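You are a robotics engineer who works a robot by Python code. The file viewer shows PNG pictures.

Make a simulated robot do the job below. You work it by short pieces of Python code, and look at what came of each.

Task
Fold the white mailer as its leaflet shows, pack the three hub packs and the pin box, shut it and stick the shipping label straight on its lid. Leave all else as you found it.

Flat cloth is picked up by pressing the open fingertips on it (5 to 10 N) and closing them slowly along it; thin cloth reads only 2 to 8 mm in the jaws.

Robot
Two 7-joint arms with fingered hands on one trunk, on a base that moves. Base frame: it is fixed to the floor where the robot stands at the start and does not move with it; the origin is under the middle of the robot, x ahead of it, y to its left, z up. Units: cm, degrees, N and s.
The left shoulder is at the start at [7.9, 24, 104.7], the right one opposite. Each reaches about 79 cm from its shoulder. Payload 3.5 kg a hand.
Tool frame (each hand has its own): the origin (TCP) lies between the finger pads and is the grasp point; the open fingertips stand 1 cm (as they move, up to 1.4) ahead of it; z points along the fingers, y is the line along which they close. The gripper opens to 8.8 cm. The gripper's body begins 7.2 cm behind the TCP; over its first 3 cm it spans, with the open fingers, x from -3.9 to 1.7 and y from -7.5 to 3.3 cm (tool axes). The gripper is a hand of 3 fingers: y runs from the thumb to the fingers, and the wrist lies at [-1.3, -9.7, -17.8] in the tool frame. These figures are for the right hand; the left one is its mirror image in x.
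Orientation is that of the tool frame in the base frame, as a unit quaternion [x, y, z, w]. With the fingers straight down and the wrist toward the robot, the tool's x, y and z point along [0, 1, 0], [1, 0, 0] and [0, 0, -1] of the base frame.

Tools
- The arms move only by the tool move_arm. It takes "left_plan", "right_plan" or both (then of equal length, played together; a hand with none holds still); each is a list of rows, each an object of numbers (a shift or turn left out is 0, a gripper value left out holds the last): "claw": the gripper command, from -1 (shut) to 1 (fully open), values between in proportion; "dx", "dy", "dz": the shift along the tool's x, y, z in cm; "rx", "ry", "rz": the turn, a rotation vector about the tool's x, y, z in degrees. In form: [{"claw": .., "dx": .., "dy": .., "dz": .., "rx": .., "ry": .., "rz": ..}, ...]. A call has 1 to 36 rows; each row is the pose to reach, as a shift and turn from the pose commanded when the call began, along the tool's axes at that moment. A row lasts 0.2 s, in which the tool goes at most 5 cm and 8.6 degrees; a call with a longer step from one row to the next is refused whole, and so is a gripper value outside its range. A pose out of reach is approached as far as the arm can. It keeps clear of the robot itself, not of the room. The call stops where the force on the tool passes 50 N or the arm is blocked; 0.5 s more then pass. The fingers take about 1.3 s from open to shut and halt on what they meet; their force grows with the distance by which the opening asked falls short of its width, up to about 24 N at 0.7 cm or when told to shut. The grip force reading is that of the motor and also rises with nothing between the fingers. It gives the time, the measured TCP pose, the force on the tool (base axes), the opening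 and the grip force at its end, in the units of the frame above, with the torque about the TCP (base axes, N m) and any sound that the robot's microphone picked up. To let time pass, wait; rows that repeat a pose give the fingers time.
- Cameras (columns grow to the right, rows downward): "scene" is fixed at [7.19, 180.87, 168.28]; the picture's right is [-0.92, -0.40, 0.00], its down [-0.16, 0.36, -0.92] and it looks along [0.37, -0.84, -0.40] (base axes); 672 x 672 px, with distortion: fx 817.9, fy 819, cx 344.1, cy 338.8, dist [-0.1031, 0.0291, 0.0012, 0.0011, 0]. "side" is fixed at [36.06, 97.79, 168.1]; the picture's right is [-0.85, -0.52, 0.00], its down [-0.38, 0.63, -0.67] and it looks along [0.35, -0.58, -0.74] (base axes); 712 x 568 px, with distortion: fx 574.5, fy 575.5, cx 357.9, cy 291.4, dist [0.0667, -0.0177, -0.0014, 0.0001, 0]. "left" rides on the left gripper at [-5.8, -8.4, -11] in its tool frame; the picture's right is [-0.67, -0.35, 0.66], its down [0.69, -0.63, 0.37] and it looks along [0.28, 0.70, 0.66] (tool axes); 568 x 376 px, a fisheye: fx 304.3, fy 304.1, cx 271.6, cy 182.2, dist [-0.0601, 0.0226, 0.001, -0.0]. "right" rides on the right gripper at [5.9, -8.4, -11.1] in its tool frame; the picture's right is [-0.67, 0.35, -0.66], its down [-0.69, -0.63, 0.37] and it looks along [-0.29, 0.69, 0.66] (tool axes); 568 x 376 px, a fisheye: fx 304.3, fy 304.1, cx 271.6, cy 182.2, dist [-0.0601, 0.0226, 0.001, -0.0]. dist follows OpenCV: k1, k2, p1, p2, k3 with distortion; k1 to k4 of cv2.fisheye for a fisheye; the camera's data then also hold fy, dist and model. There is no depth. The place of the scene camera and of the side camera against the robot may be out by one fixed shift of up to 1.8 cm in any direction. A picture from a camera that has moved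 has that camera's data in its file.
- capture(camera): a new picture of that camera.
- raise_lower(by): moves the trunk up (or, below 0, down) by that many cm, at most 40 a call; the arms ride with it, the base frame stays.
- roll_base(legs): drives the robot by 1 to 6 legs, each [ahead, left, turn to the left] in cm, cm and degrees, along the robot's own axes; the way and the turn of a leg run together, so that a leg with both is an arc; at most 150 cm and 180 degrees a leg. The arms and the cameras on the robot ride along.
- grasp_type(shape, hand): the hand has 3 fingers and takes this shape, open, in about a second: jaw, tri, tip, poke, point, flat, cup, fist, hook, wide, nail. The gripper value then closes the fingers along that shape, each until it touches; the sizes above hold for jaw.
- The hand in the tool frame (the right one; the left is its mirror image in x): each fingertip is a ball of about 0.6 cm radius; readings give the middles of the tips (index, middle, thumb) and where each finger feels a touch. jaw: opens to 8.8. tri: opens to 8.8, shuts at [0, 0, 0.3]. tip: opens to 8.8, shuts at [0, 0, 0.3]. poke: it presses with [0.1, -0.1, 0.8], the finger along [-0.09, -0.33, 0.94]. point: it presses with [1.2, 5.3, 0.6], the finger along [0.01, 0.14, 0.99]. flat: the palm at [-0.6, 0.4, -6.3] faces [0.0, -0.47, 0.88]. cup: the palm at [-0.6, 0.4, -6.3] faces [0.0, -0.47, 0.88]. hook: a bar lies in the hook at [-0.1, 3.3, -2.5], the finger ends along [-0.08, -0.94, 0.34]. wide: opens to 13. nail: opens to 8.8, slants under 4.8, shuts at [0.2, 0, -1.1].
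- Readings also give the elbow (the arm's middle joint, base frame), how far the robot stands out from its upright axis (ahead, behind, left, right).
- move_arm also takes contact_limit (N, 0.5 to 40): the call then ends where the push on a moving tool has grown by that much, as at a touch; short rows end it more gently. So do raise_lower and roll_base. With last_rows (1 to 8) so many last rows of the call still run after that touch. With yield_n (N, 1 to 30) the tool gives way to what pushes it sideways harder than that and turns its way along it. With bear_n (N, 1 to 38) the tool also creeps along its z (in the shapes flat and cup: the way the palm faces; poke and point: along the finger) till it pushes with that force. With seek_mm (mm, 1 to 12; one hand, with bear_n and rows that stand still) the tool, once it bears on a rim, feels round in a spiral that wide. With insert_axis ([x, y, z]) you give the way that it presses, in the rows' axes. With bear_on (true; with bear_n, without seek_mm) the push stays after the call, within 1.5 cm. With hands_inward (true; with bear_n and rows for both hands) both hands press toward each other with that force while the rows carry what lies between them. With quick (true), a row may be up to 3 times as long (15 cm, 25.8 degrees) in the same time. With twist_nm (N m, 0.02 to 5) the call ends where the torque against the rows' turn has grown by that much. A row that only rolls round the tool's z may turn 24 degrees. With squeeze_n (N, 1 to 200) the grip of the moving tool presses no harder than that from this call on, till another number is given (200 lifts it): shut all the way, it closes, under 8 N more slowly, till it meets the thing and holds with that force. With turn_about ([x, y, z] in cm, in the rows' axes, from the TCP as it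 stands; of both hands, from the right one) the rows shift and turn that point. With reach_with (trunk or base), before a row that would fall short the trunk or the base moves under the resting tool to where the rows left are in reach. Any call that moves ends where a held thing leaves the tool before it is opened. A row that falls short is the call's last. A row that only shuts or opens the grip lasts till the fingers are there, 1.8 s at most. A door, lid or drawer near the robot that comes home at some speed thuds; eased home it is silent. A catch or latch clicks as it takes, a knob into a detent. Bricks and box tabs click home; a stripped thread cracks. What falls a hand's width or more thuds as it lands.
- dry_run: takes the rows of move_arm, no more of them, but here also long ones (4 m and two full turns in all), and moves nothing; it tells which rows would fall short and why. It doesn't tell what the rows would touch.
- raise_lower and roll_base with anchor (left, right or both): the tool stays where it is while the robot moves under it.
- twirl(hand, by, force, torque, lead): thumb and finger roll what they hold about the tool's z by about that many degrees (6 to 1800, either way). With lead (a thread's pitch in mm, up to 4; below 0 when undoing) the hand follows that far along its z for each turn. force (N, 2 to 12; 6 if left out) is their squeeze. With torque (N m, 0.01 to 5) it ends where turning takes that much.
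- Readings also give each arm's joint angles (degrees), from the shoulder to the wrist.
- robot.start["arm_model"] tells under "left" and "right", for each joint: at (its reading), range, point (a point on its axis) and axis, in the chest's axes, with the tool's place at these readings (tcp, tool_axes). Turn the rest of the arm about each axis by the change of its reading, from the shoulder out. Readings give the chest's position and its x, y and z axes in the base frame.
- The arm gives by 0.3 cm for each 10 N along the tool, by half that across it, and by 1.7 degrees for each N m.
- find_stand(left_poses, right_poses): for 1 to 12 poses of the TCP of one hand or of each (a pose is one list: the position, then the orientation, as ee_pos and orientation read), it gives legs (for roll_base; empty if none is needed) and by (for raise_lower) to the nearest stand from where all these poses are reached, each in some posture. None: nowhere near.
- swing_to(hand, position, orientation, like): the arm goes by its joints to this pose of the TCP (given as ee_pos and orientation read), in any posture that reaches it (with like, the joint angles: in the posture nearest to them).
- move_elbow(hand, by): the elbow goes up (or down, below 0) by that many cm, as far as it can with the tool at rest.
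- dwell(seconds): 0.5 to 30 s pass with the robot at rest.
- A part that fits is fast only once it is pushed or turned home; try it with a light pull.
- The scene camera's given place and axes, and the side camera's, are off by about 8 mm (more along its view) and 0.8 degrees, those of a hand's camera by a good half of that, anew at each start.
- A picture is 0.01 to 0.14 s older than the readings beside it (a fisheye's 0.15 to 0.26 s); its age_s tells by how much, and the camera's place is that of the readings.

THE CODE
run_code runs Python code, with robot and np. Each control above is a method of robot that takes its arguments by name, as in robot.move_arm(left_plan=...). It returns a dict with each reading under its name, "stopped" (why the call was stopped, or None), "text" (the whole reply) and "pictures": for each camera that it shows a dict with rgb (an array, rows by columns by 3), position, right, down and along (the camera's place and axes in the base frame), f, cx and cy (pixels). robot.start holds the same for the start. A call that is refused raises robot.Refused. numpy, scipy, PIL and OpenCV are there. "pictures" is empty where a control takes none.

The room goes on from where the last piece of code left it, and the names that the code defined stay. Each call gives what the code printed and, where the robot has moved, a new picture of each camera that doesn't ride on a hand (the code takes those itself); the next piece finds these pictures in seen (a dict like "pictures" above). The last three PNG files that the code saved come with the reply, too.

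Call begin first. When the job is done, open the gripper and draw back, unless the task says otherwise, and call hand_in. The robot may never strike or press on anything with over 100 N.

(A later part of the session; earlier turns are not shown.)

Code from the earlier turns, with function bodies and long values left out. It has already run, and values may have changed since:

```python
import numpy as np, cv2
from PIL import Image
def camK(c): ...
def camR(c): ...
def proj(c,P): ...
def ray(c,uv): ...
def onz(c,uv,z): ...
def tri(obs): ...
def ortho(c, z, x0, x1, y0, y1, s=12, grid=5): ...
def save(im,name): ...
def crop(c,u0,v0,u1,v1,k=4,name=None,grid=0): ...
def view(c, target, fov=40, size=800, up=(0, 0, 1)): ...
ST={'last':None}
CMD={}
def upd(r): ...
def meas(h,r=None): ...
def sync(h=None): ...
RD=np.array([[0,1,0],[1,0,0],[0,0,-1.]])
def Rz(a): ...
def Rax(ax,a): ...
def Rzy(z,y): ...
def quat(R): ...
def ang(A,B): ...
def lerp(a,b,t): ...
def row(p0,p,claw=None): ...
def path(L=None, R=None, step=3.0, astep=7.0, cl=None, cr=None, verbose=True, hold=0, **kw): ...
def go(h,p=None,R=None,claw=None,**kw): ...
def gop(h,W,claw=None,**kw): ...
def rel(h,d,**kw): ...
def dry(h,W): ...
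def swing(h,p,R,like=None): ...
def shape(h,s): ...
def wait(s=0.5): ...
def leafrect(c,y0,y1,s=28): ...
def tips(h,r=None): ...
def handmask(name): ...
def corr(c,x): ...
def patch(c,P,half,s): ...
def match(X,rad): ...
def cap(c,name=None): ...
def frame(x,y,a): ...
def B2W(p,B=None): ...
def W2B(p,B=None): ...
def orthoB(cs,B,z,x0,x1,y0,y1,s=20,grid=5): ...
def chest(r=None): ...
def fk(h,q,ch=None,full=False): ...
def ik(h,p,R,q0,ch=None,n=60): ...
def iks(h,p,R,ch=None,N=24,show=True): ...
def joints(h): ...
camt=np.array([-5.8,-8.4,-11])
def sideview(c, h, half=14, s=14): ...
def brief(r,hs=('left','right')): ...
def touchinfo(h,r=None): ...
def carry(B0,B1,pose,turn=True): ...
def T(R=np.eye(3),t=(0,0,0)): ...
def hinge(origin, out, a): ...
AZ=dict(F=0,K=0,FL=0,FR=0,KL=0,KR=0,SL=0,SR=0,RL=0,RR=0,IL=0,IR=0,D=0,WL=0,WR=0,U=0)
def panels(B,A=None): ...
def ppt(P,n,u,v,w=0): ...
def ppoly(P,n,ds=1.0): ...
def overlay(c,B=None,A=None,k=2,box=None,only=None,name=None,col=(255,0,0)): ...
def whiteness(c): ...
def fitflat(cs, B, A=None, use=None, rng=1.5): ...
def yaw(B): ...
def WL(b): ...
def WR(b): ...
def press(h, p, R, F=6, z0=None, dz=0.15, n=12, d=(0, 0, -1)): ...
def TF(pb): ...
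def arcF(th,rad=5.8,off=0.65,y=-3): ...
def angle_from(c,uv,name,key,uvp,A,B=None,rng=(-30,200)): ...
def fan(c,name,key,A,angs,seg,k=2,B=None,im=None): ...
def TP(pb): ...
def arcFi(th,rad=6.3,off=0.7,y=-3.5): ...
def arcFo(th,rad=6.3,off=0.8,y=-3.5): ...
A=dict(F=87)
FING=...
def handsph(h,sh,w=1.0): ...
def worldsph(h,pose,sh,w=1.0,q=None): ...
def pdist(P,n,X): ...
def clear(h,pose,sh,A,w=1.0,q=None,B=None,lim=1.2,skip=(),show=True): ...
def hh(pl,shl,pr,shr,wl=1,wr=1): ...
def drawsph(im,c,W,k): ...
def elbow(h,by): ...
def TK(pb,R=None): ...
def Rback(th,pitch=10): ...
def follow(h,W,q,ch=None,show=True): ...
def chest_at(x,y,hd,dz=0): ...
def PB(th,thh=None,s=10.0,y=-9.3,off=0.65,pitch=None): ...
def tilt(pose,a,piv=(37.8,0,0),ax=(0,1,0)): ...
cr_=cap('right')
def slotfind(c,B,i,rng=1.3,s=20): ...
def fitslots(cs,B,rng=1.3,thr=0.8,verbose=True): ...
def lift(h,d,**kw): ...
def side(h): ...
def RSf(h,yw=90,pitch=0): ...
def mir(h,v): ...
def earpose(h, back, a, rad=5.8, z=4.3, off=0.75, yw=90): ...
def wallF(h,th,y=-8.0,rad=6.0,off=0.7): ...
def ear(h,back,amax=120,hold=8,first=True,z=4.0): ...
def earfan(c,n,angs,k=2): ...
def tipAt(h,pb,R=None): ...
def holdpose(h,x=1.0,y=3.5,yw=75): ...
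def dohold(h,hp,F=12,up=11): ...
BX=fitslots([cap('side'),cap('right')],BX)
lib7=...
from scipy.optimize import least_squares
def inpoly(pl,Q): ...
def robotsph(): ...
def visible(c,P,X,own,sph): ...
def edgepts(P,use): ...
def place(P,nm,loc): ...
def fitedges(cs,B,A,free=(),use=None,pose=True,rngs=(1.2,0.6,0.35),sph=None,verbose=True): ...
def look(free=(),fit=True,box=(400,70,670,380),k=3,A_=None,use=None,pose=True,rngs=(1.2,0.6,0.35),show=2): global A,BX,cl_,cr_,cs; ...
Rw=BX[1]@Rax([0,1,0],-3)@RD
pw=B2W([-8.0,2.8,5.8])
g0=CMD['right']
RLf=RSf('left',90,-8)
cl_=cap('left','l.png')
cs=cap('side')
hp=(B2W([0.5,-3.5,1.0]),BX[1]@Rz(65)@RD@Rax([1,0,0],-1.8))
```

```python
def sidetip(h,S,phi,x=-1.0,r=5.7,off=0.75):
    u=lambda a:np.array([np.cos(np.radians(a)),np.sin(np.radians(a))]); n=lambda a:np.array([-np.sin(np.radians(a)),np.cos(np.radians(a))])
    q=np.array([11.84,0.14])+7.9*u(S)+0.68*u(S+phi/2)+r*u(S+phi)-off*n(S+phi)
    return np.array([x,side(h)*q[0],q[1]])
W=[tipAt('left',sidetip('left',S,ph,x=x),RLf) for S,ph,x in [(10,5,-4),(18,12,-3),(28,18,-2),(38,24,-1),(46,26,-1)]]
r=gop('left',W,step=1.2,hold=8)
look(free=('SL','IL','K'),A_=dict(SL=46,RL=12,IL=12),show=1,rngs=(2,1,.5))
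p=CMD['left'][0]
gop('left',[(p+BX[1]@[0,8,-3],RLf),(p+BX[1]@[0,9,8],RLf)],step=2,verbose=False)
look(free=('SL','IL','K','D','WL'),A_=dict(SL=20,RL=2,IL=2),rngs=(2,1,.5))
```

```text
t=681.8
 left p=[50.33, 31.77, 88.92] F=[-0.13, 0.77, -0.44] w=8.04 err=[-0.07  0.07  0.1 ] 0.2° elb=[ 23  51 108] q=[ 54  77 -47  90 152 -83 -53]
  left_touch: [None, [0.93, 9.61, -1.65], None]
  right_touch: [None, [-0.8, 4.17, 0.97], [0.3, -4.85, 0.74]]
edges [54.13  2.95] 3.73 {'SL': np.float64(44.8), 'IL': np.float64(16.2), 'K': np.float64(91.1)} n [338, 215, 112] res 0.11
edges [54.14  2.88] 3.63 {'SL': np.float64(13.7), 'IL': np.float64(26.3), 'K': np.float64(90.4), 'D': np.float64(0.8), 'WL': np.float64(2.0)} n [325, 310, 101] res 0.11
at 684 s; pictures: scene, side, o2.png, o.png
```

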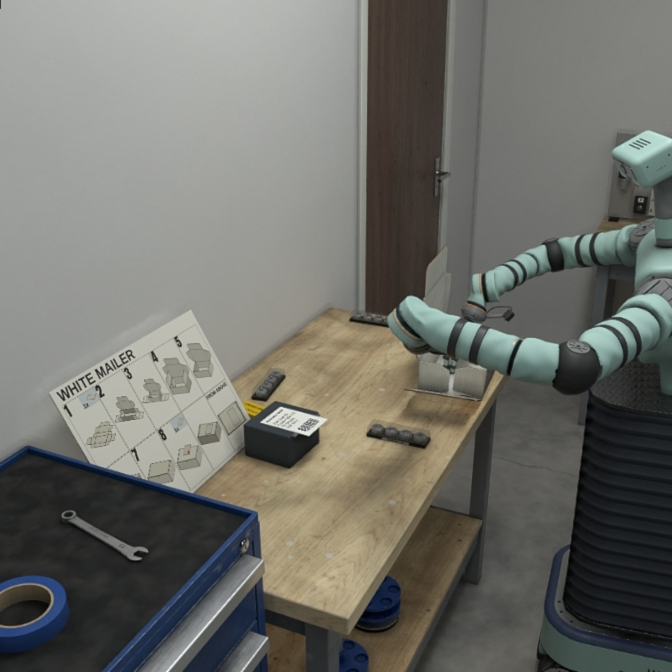

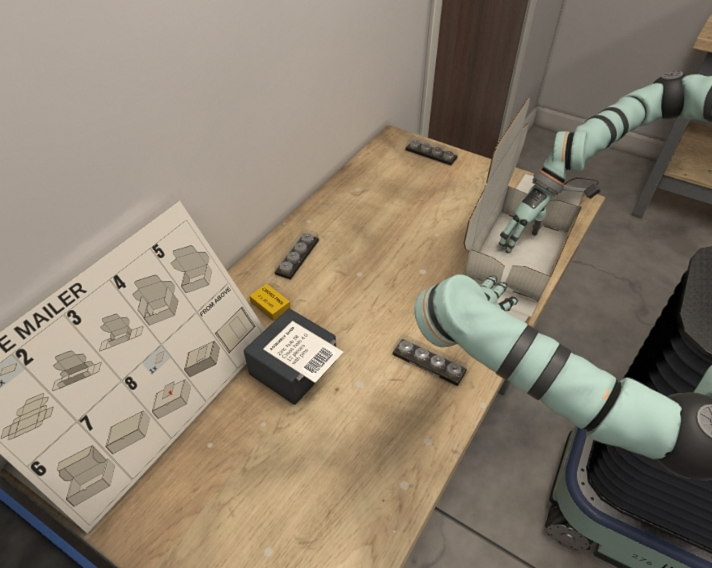

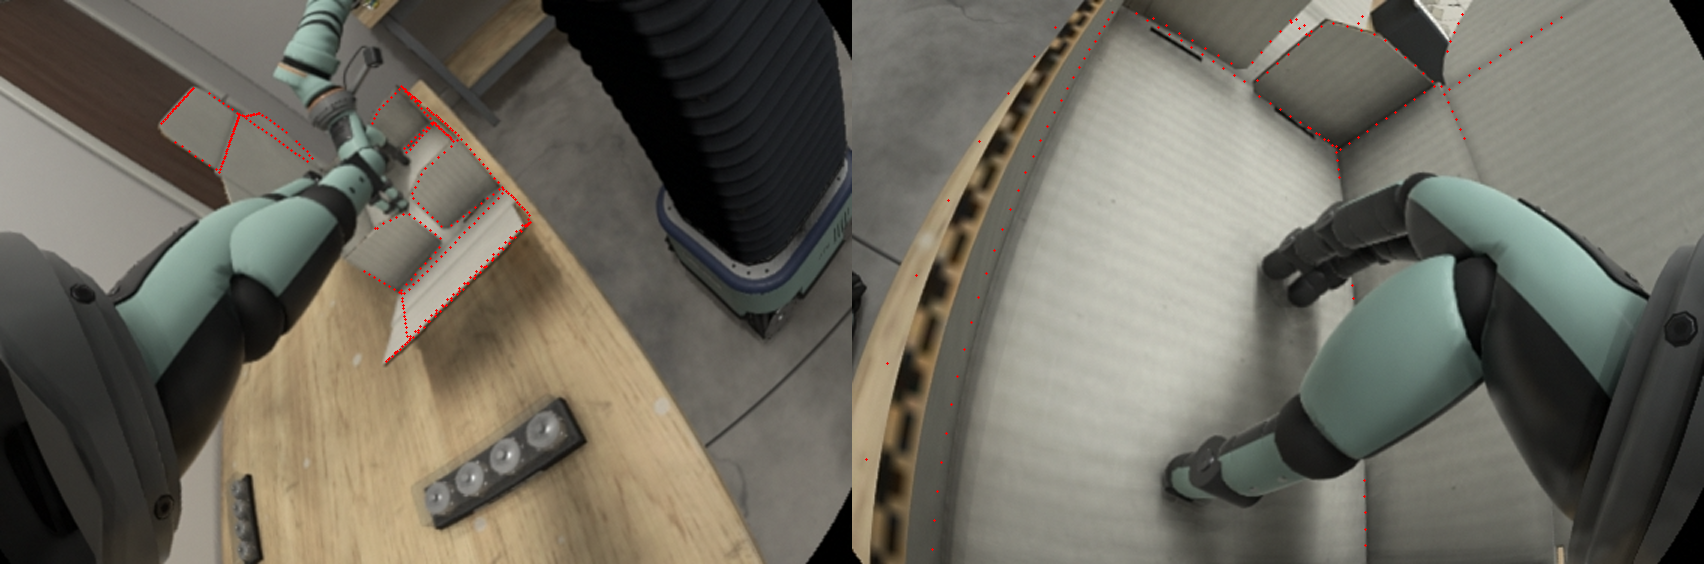

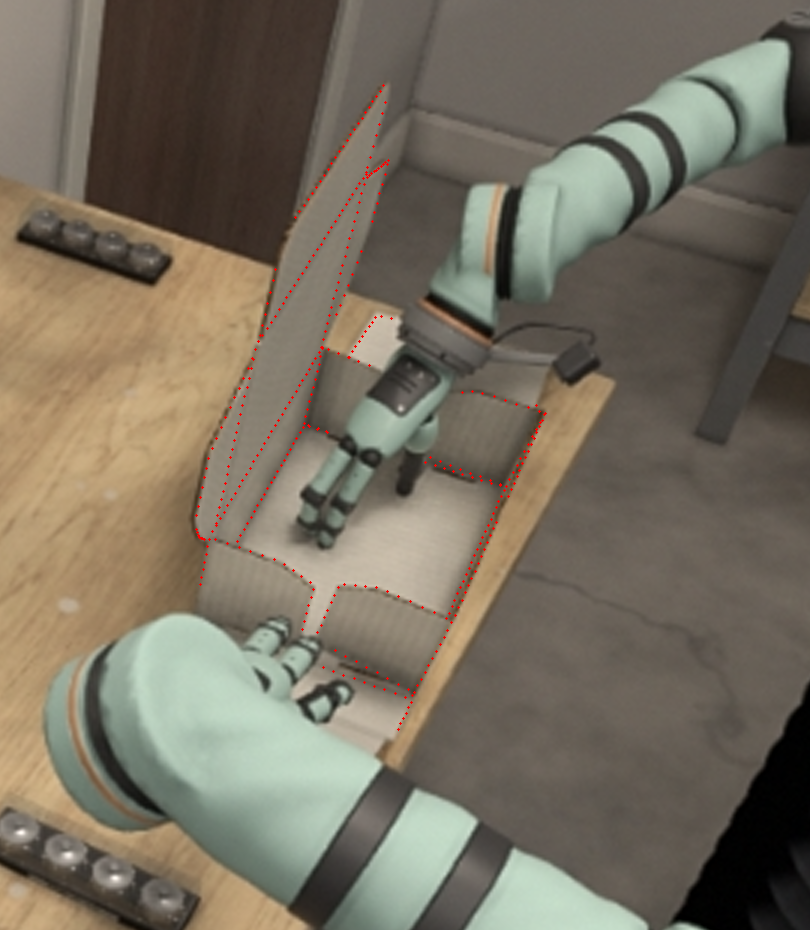

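```python
Rq=RSf('left',72,-8)
gop('left',[tipAt('left',[4.5,15,16.5],Rq),tipAt('left',[6.3,15,16.5],Rq)],step=2,verbose=False)
r=gop('left',[tipAt('left',[8.8,15,16.5],Rq)],step=0.6,hold=8)
gop('left',[tipAt('left',[3,16,16.5],Rq),tipAt('left',[-1,29,14],RLf)],step=2,verbose=False)
look(free=('SL','IL','K','D','WL','KL','FL','F'),rngs=(1.5,1,.5))
```

```text
t=689.4
 left p=[57.98, 25.84, 93.94] F=[-0.15, 0.01, -0.05] w=8.04 err=[ 0.01 -0.23  0.21] 0.1° elb=[ 28  47 105] q=[ 59  64 -34  88 130 -82 -22]
  right_touch: [None, [-0.8, 4.16, 0.9], [0.23, -4.86, 0.85]]
edges [53.78  3.05] 2.49 {'SL': np.float64(17.5), 'IL': np.float64(15.3), 'K': np.float64(86.2), 'D': np.float64(-0.1), 'WL': np.float64(3.2), 'KL': np.float64(95.2), 'FL': np.float64(98.9), 'F': np.float64(85.4)} n [384, 331, 133] res 0.13
at 692 s; pictures: scene, side, o2.png, o.png
```

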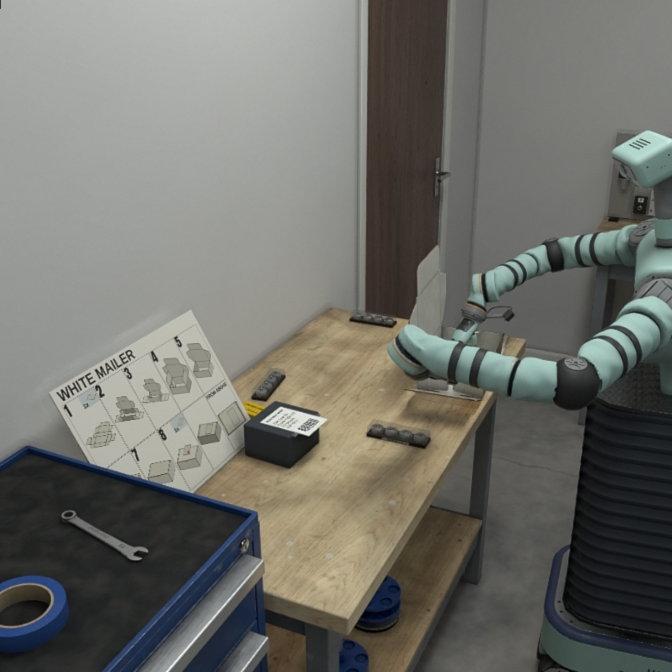

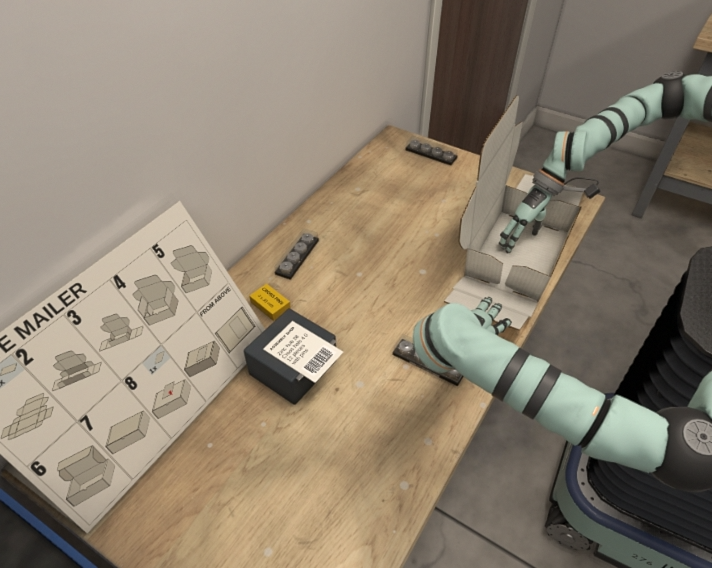

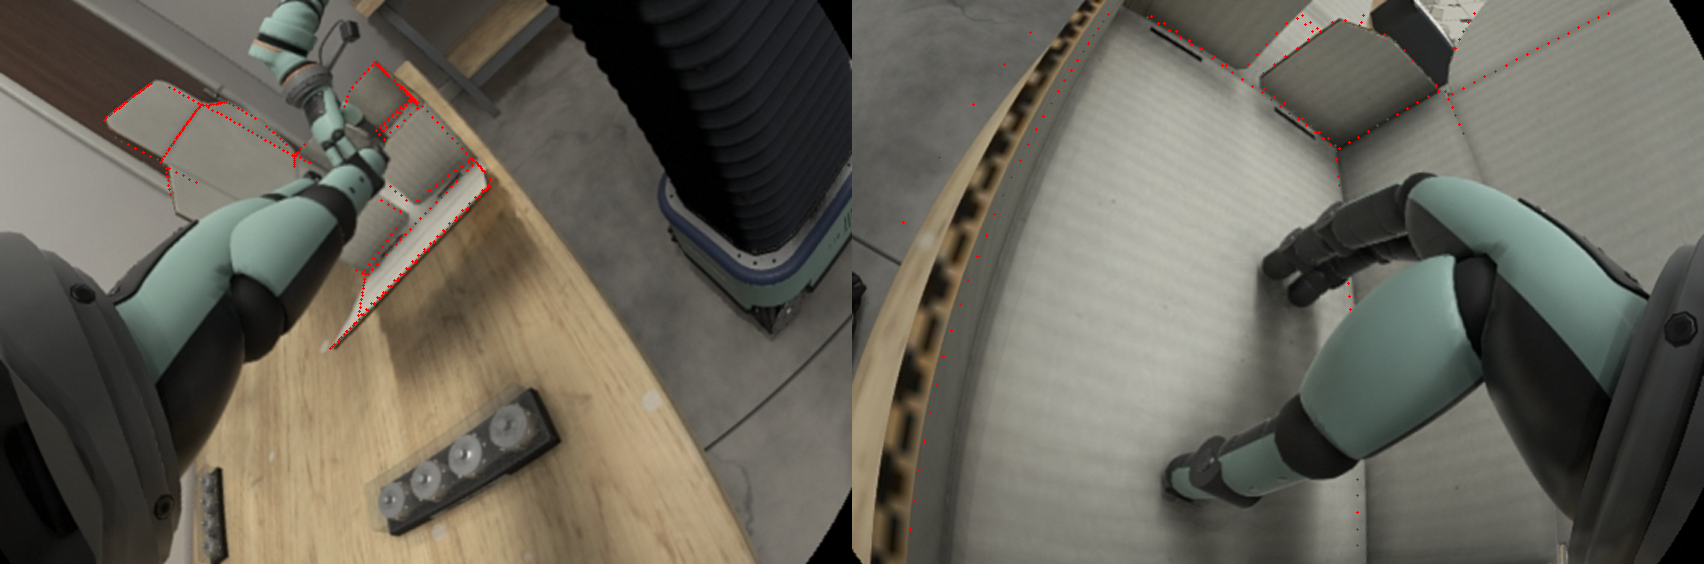

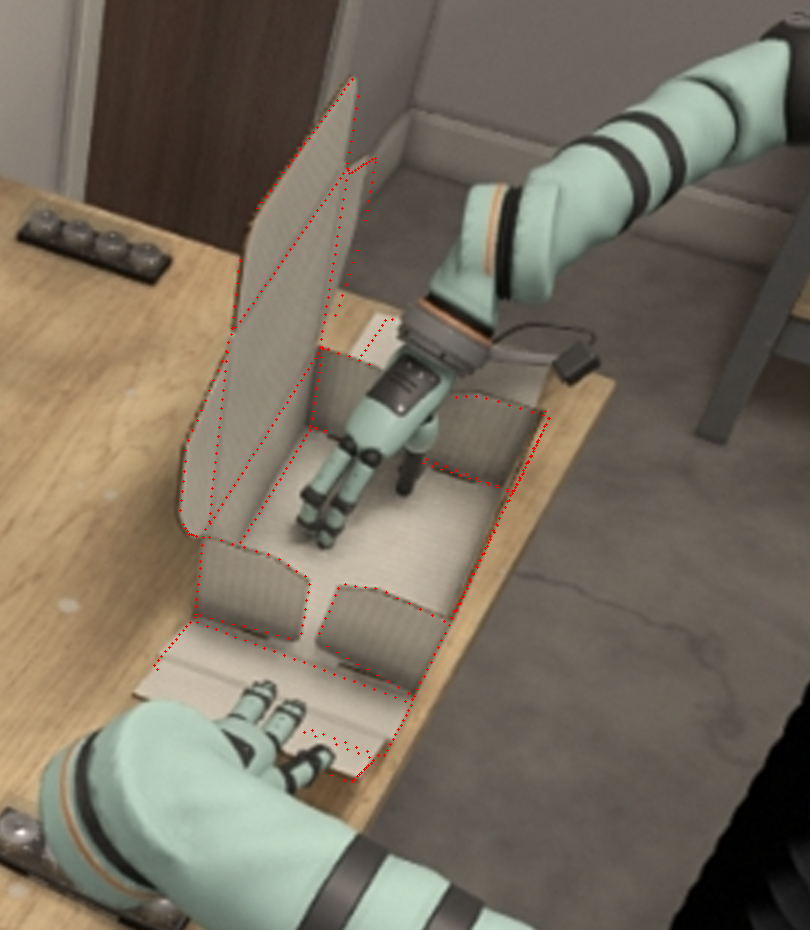

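```python
BX=frame(54.15,3.02,3.75); A.update(K=87,WL=0,D=0,F=84)
Rv=BX[1]@Rz(-20)@Rax([0,1,0],32)@RD; pv=B2W([-3.5,11.4,25])-Rv@camt
clear('left',(pv,Rv),'flat',A,lim=3); print(hh((pv,Rv),'flat',meas('right'),'jaw'))
back=CMD['left']
gop('left',[(pv+[-2,6,2],Rv),(pv,Rv)],step=2.5,hold=2)
cl_=cap('left')
im=orthoB([cl_],BX,7.5,-11,11,5,18,s=40,grid=1); im2=orthoB([cl_],BX,0.3,-11,11,5,18,s=40,grid=1); save(np.hstack([im,im2]),'o.png')
```

```text
left {'K:i2': 1.1, 'K:m2': 2.2, 'KL:i2': 0.9, 'KL:m2': 2.2, 'D:i1': 2.2, 'D:i2': 1.7, 'WL:i1': 1.2, 'WL:i2': 0.5, 'WL:m1': 0.2, 'WL:m2': -0.0, 'WL:palm': 2.1}
(11.1, 't2', 'm1')
t=696.0
 left p=[52.7, 19.21, 91.44] F=[0.14, -0.12, 0.09] w=8.04 err=[-0.08 -0.16  0.17] 0.2° elb=[ 35  41 112] q=[  85   57  -66   97  119 -106   72]
  right_touch: [None, [-0.81, 4.46, 0.91], [0.27, -4.84, 0.75]]
at 696 s; pictures: scene, side, o.png
```

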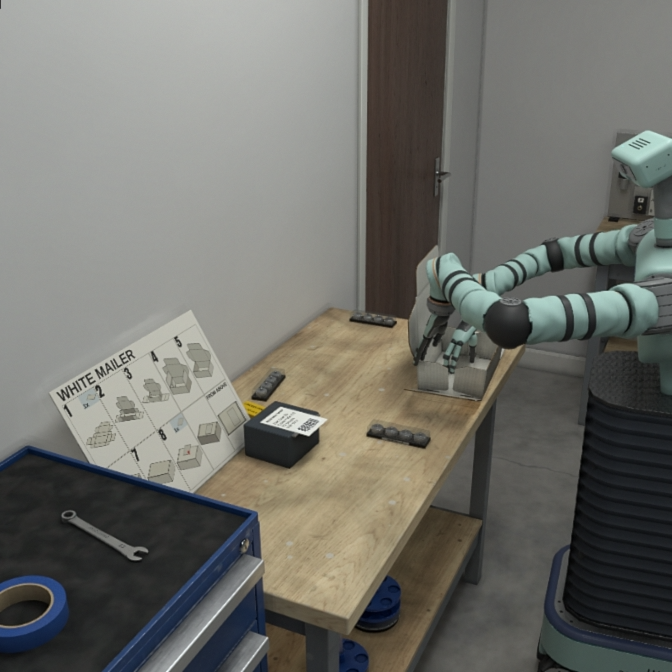

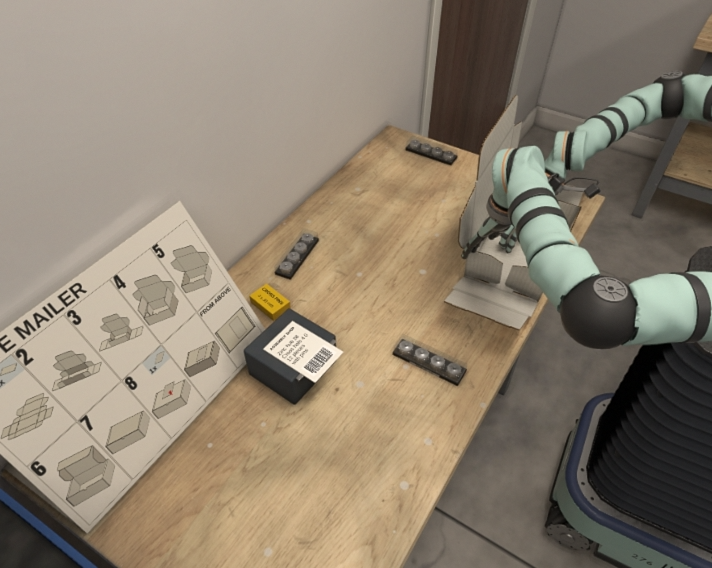

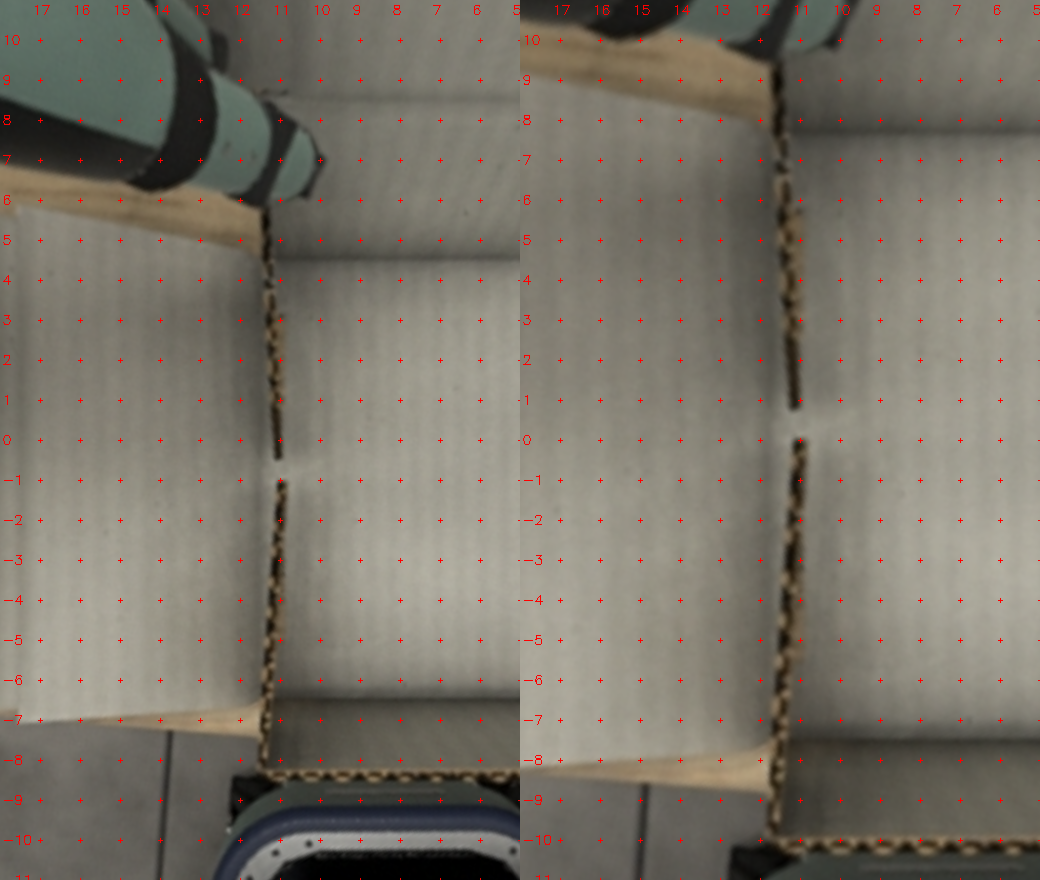

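```python
A.update(FL=93,KL=93,FR=91,KR=93,SL=17.5,RL=5,IL=12)
gop('left',[(pv+[-3,6,2],Rv),back],step=2.5,verbose=False)
W=[tipAt('left',[-2,29,5.0],RLf),tipAt('left',[-2,26,4.0],RLf),tipAt('left',sidetip('left',14,14,x=-2),RLf)]
for w in W: clear('left',w,'flat',A)
gop('left',W,step=1.5,verbose=False)
W=[tipAt('left',sidetip('left',S,ph),RLf) for S,ph in [(22,20),(32,25),(45,28),(58,30),(70,32),(80,34),(86,38)]]
r=gop('left',W,step=1.2,hold=3)
look(free=('SL','IL','K','F','WL'),A_=dict(SL=85,RL=20,IL=20),pose=False,rngs=(1.5,1,.5))
```

```text
left {}
left {}
left {'IL:i2': 1.2, 'IL:m2': 0.9}
t=706.7
 left p=[50.89, 21.21, 91.26] F=[0.04, 1.32, 0.6] w=8.04 err=[-0.22  0.1   0.21] 0.4° elb=[ 27  47 103] q=[ 53  63 -34 100 135 -85 -28]
  left_touch: [None, [0.81, 9.37, -1.39], None]
  right_touch: [None, [-0.78, 4.35, 0.94], [0.21, -5.0, 0.82]]
edges [54.15  3.02] 3.75 {'SL': np.float64(92.0), 'IL': np.float64(4.3), 'K': np.float64(86.6), 'F': np.float64(83.3), 'WL': np.float64(1.3)} n [240, 210, 133] res 0.08
at 707 s; pictures: scene, side, o2.png, o.png
```

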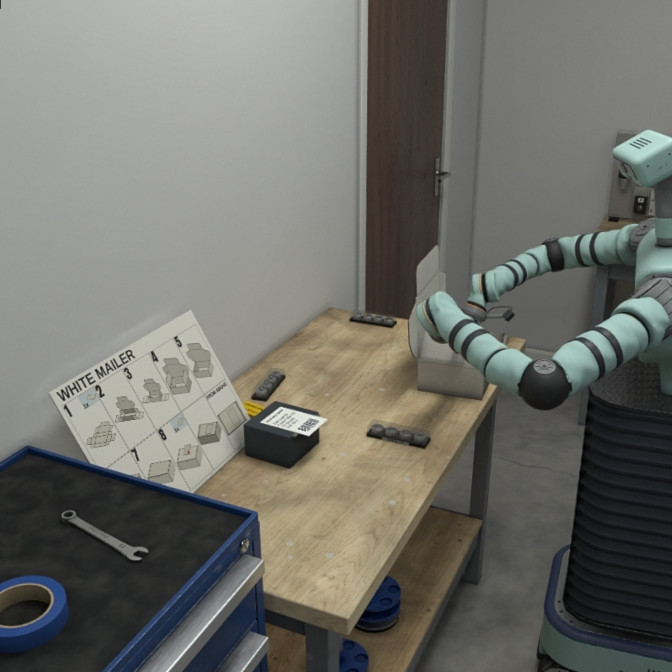

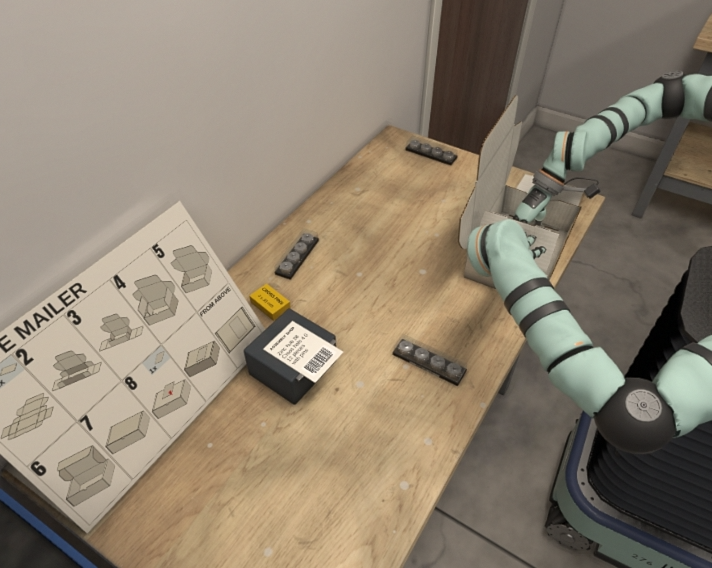

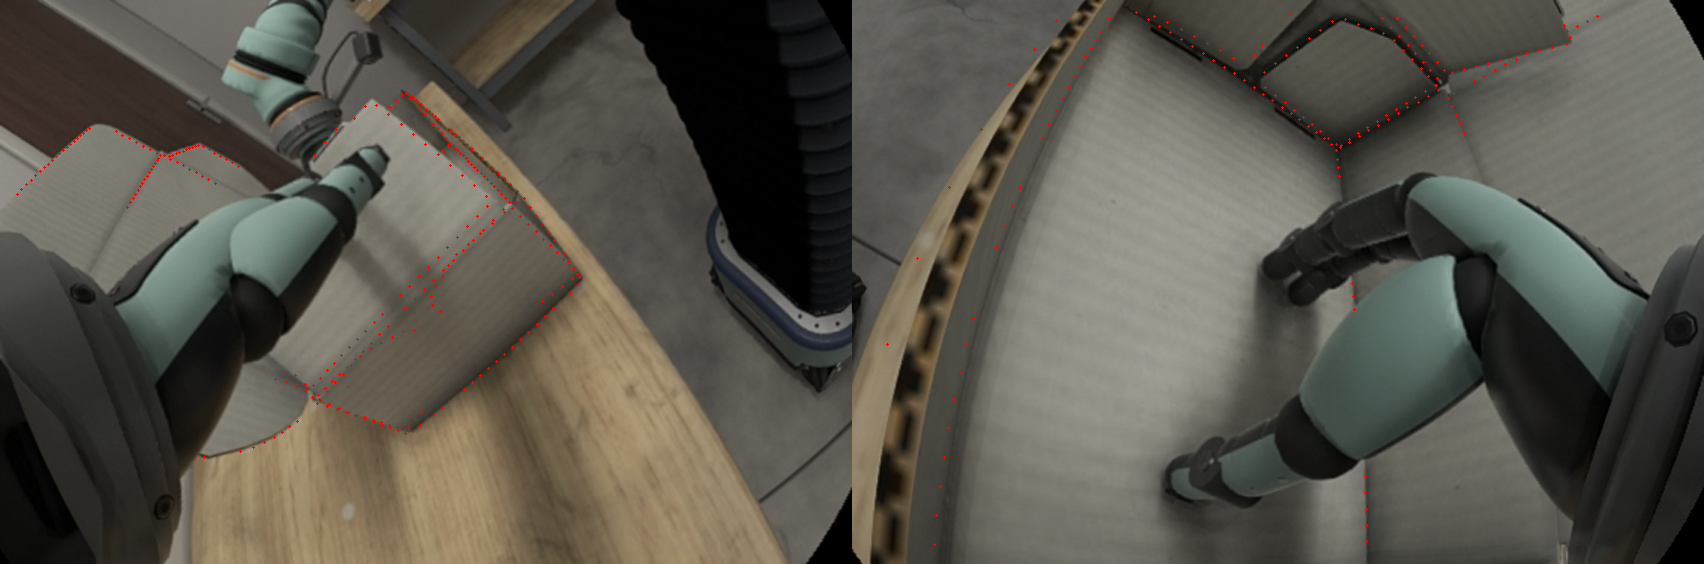

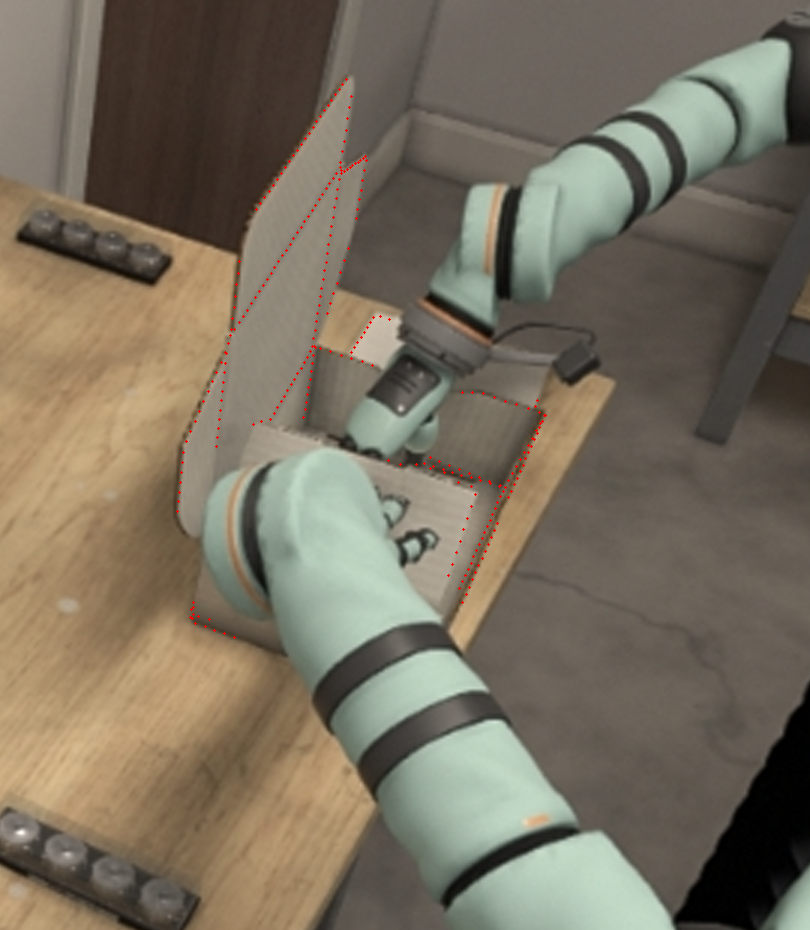

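```python
W=[tipAt('left',sidetip('left',S,ph,x=0),RSf('left',90,pt)) for S,ph,pt in [(89,45,-6),(90,60,-2),(90,75,3),(90,90,8),(90,105,14)]]
for w,ph in zip(W,(45,60,75,90,105)): clear('left',w,'flat',dict(A,SL=90,RL=ph/2,IL=ph/2),lim=1); print(hh(w,'flat',meas('right'),'jaw',wr=.85))
r=gop('left',W,step=1.0,hold=3)
look(free=('SL','IL','K','F'),A_=dict(SL=90,RL=52,IL=50),pose=False,rngs=(1.5,1,.5))
```

```text
left {'IL:m2': 0.3}
(9.3, 'm2', 'i1')
left {'IL:i2': 0.8, 'IL:m2': 0.1}
(7.5, 'm2', 'i1')
left {'IL:i2': 0.8, 'IL:m2': 0.1}
(6.2, 'm2', 'i1')
left {'IL:i2': 0.7, 'IL:m2': 0.1}
(5.3, 'm2', 'i1')
left {'IL:i2': 0.5, 'IL:m2': 0.1}
(4.9, 'm2', 'i1')
t=709.2
 left p=[52.14, 17.45, 88.66] F=[-0.3, -0.02, 1.53] w=0.0 err=[-0.16 -0.1   0.31] 0.4° elb=[ 32  43 105] q=[ 69  55 -51 100 119 -93  -8]
  left_touch: [None, [0.92, 9.22, -1.55], None]
  right_touch: [None, [-0.79, 4.31, 0.85], [0.37, -4.99, 0.9]]
edges [54.15  3.02] 3.75 {'SL': np.float64(91.0), 'IL': np.float64(42.3), 'K': np.float64(86.5), 'F': np.float64(83.7)} n [223, 259, 109] res 0.09
at 709 s; pictures: scene, side, o2.png, o.png
```

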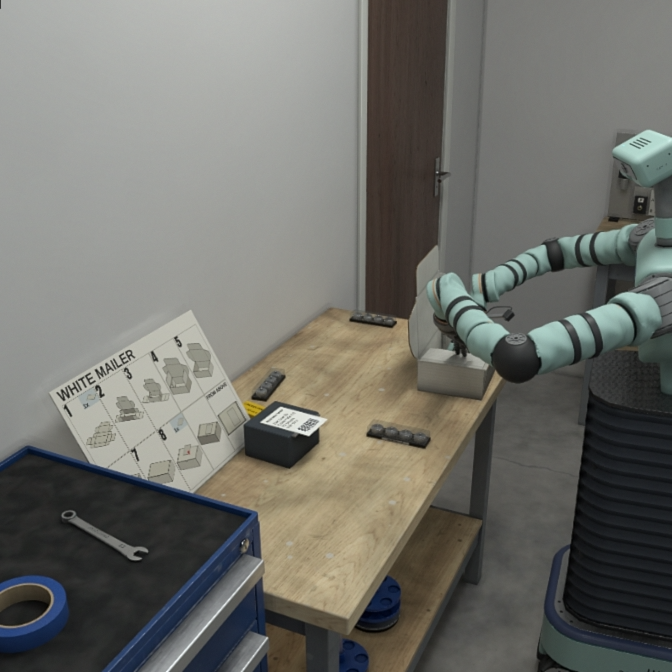

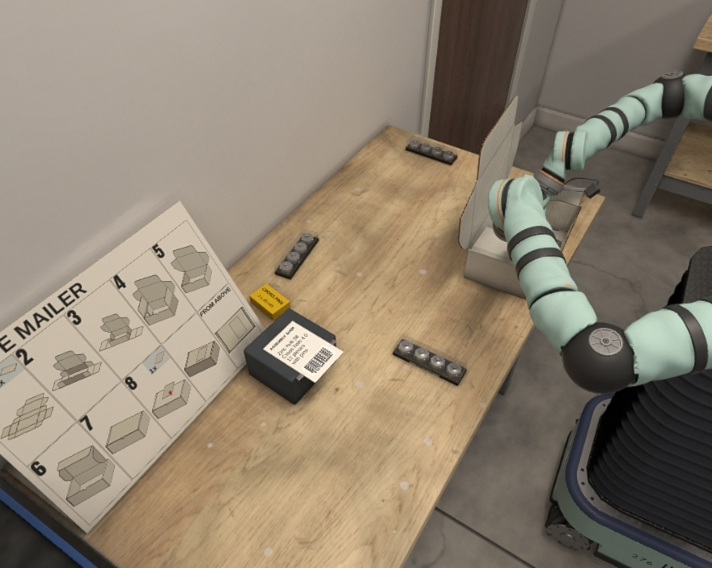

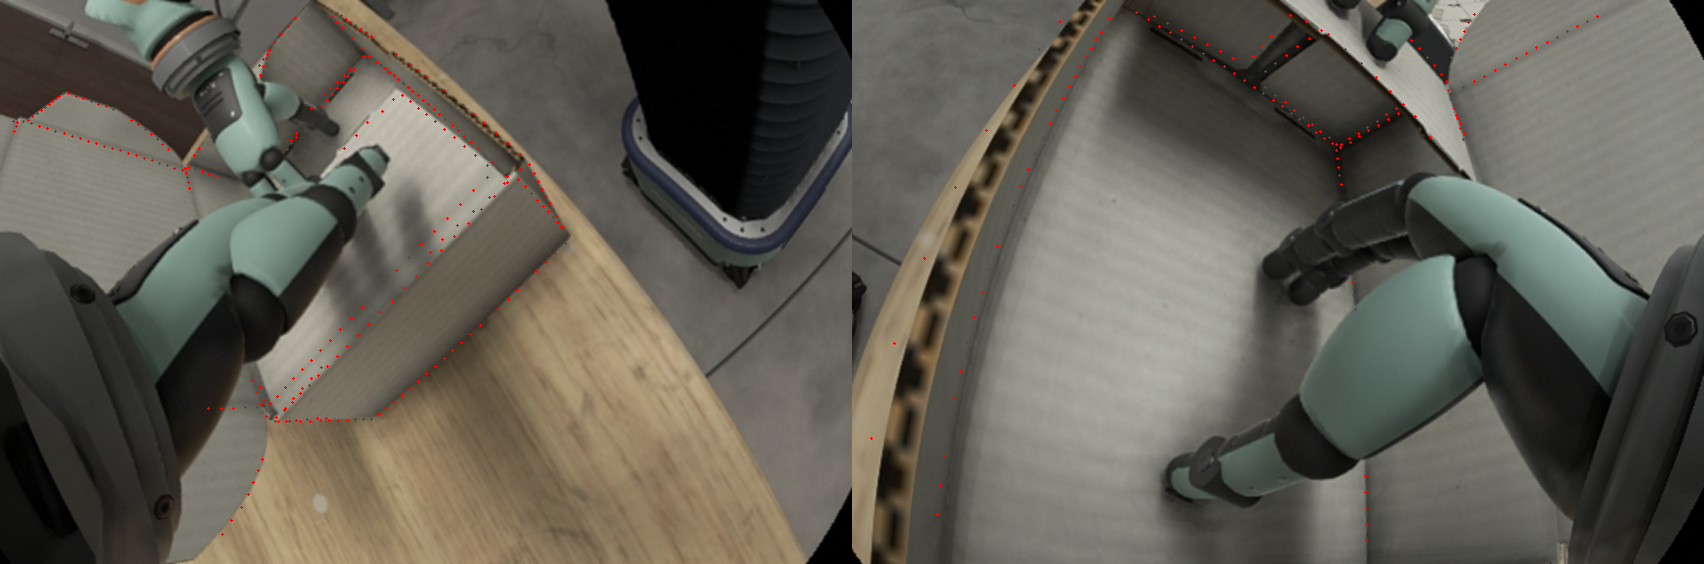

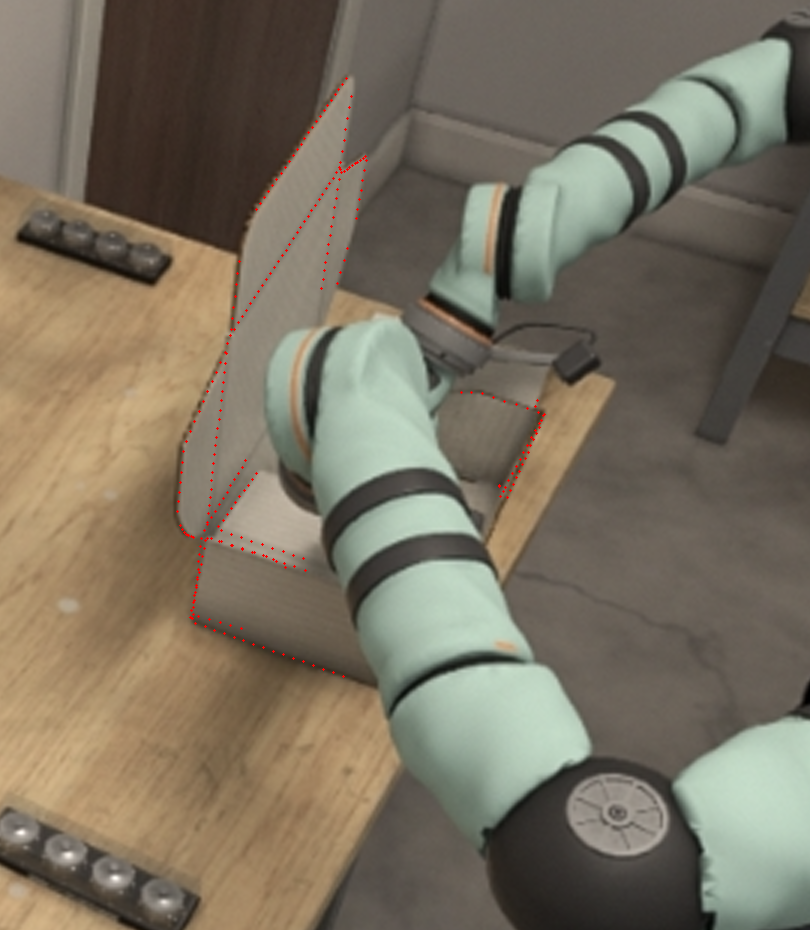

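```python
W=[tipAt('left',sidetip('left',S,ph,x=0),RSf('left',90,pt)) for S,ph,pt in [(90,115,20),(90,128,28)]]
for w,ph in zip(W,(108,120)): clear('left',w,'flat',dict(A,SL=90,RL=ph/2,IL=ph/2),lim=1); print(hh(w,'flat',meas('right'),'jaw',wr=.85))
r=gop('left',W,step=0.8,hold=3)
look(free=('SL','IL'),A_=dict(SL=88,RL=60,IL=58),pose=False,rngs=(1.5,1,.5),show=1); save(np.array(Image.open('o2.png')),'o3.png')
r=wait(15); print(r['left_mean force'])
W=[tipAt('left',sidetip('left',S,ph,x=0),RSf('left',90,pt)) for S,ph,pt in [(90,105,20),(88,80,10),(80,55,0)]]+[tipAt('left',[0,17,19])]
gop('left',W,step=1.5,hold=2)
look(free=('SL','IL'),A_=dict(SL=70,RL=45,IL=42),pose=False,rngs=(2.5,1.5,1,.5))
```

```text
left {'IL:i2': -0.1, 'IL:m2': -0.7}
(4.8, 'm2', 'i1')
left {'IL:i2': -0.3, 'IL:m2': -0.6}
(5.0, 'm2', 'i1')
t=711.8
 left p=[52.12, 17.69, 88.49] F=[0.16, -0.9, 1.61] w=0.0 err=[-0.16 -0.12  0.25] 0.5° elb=[ 35  40 108] q=[  78   52  -61   99  118 -102    3]
  left_touch: [[-0.95, 8.03, -1.48], [0.91, 9.04, -1.47], None]
  right_touch: [None, [-0.81, 4.34, 0.87], [0.31, -4.9, 0.88]]
edges [54.15  3.02] 3.75 {'SL': np.float64(88.2), 'IL': np.float64(59.6)} n [216, 198, 122] res 0.14
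[0.01, -0.97, 0.95]
t=730.1
 left p=[51.51, 28.85, 97.78] F=[-0.57, 0.4, 0.29] w=8.09 err=[-0.05  0.04  0.33] 0.3° elb=[ 26  49 110] q=[ 63  73 -36  94 147 -98 -26]
  right_touch: [None, [-0.73, 4.32, 0.88], [0.09, -4.96, 0.8]]
edges [54.15  3.02] 3.75 {'SL': np.float64(67.1), 'IL': np.float64(45.4)} n [170, 281, 141] res 0.17
at 730 s; pictures: scene, side, o3.png, o2.png, o.png
```

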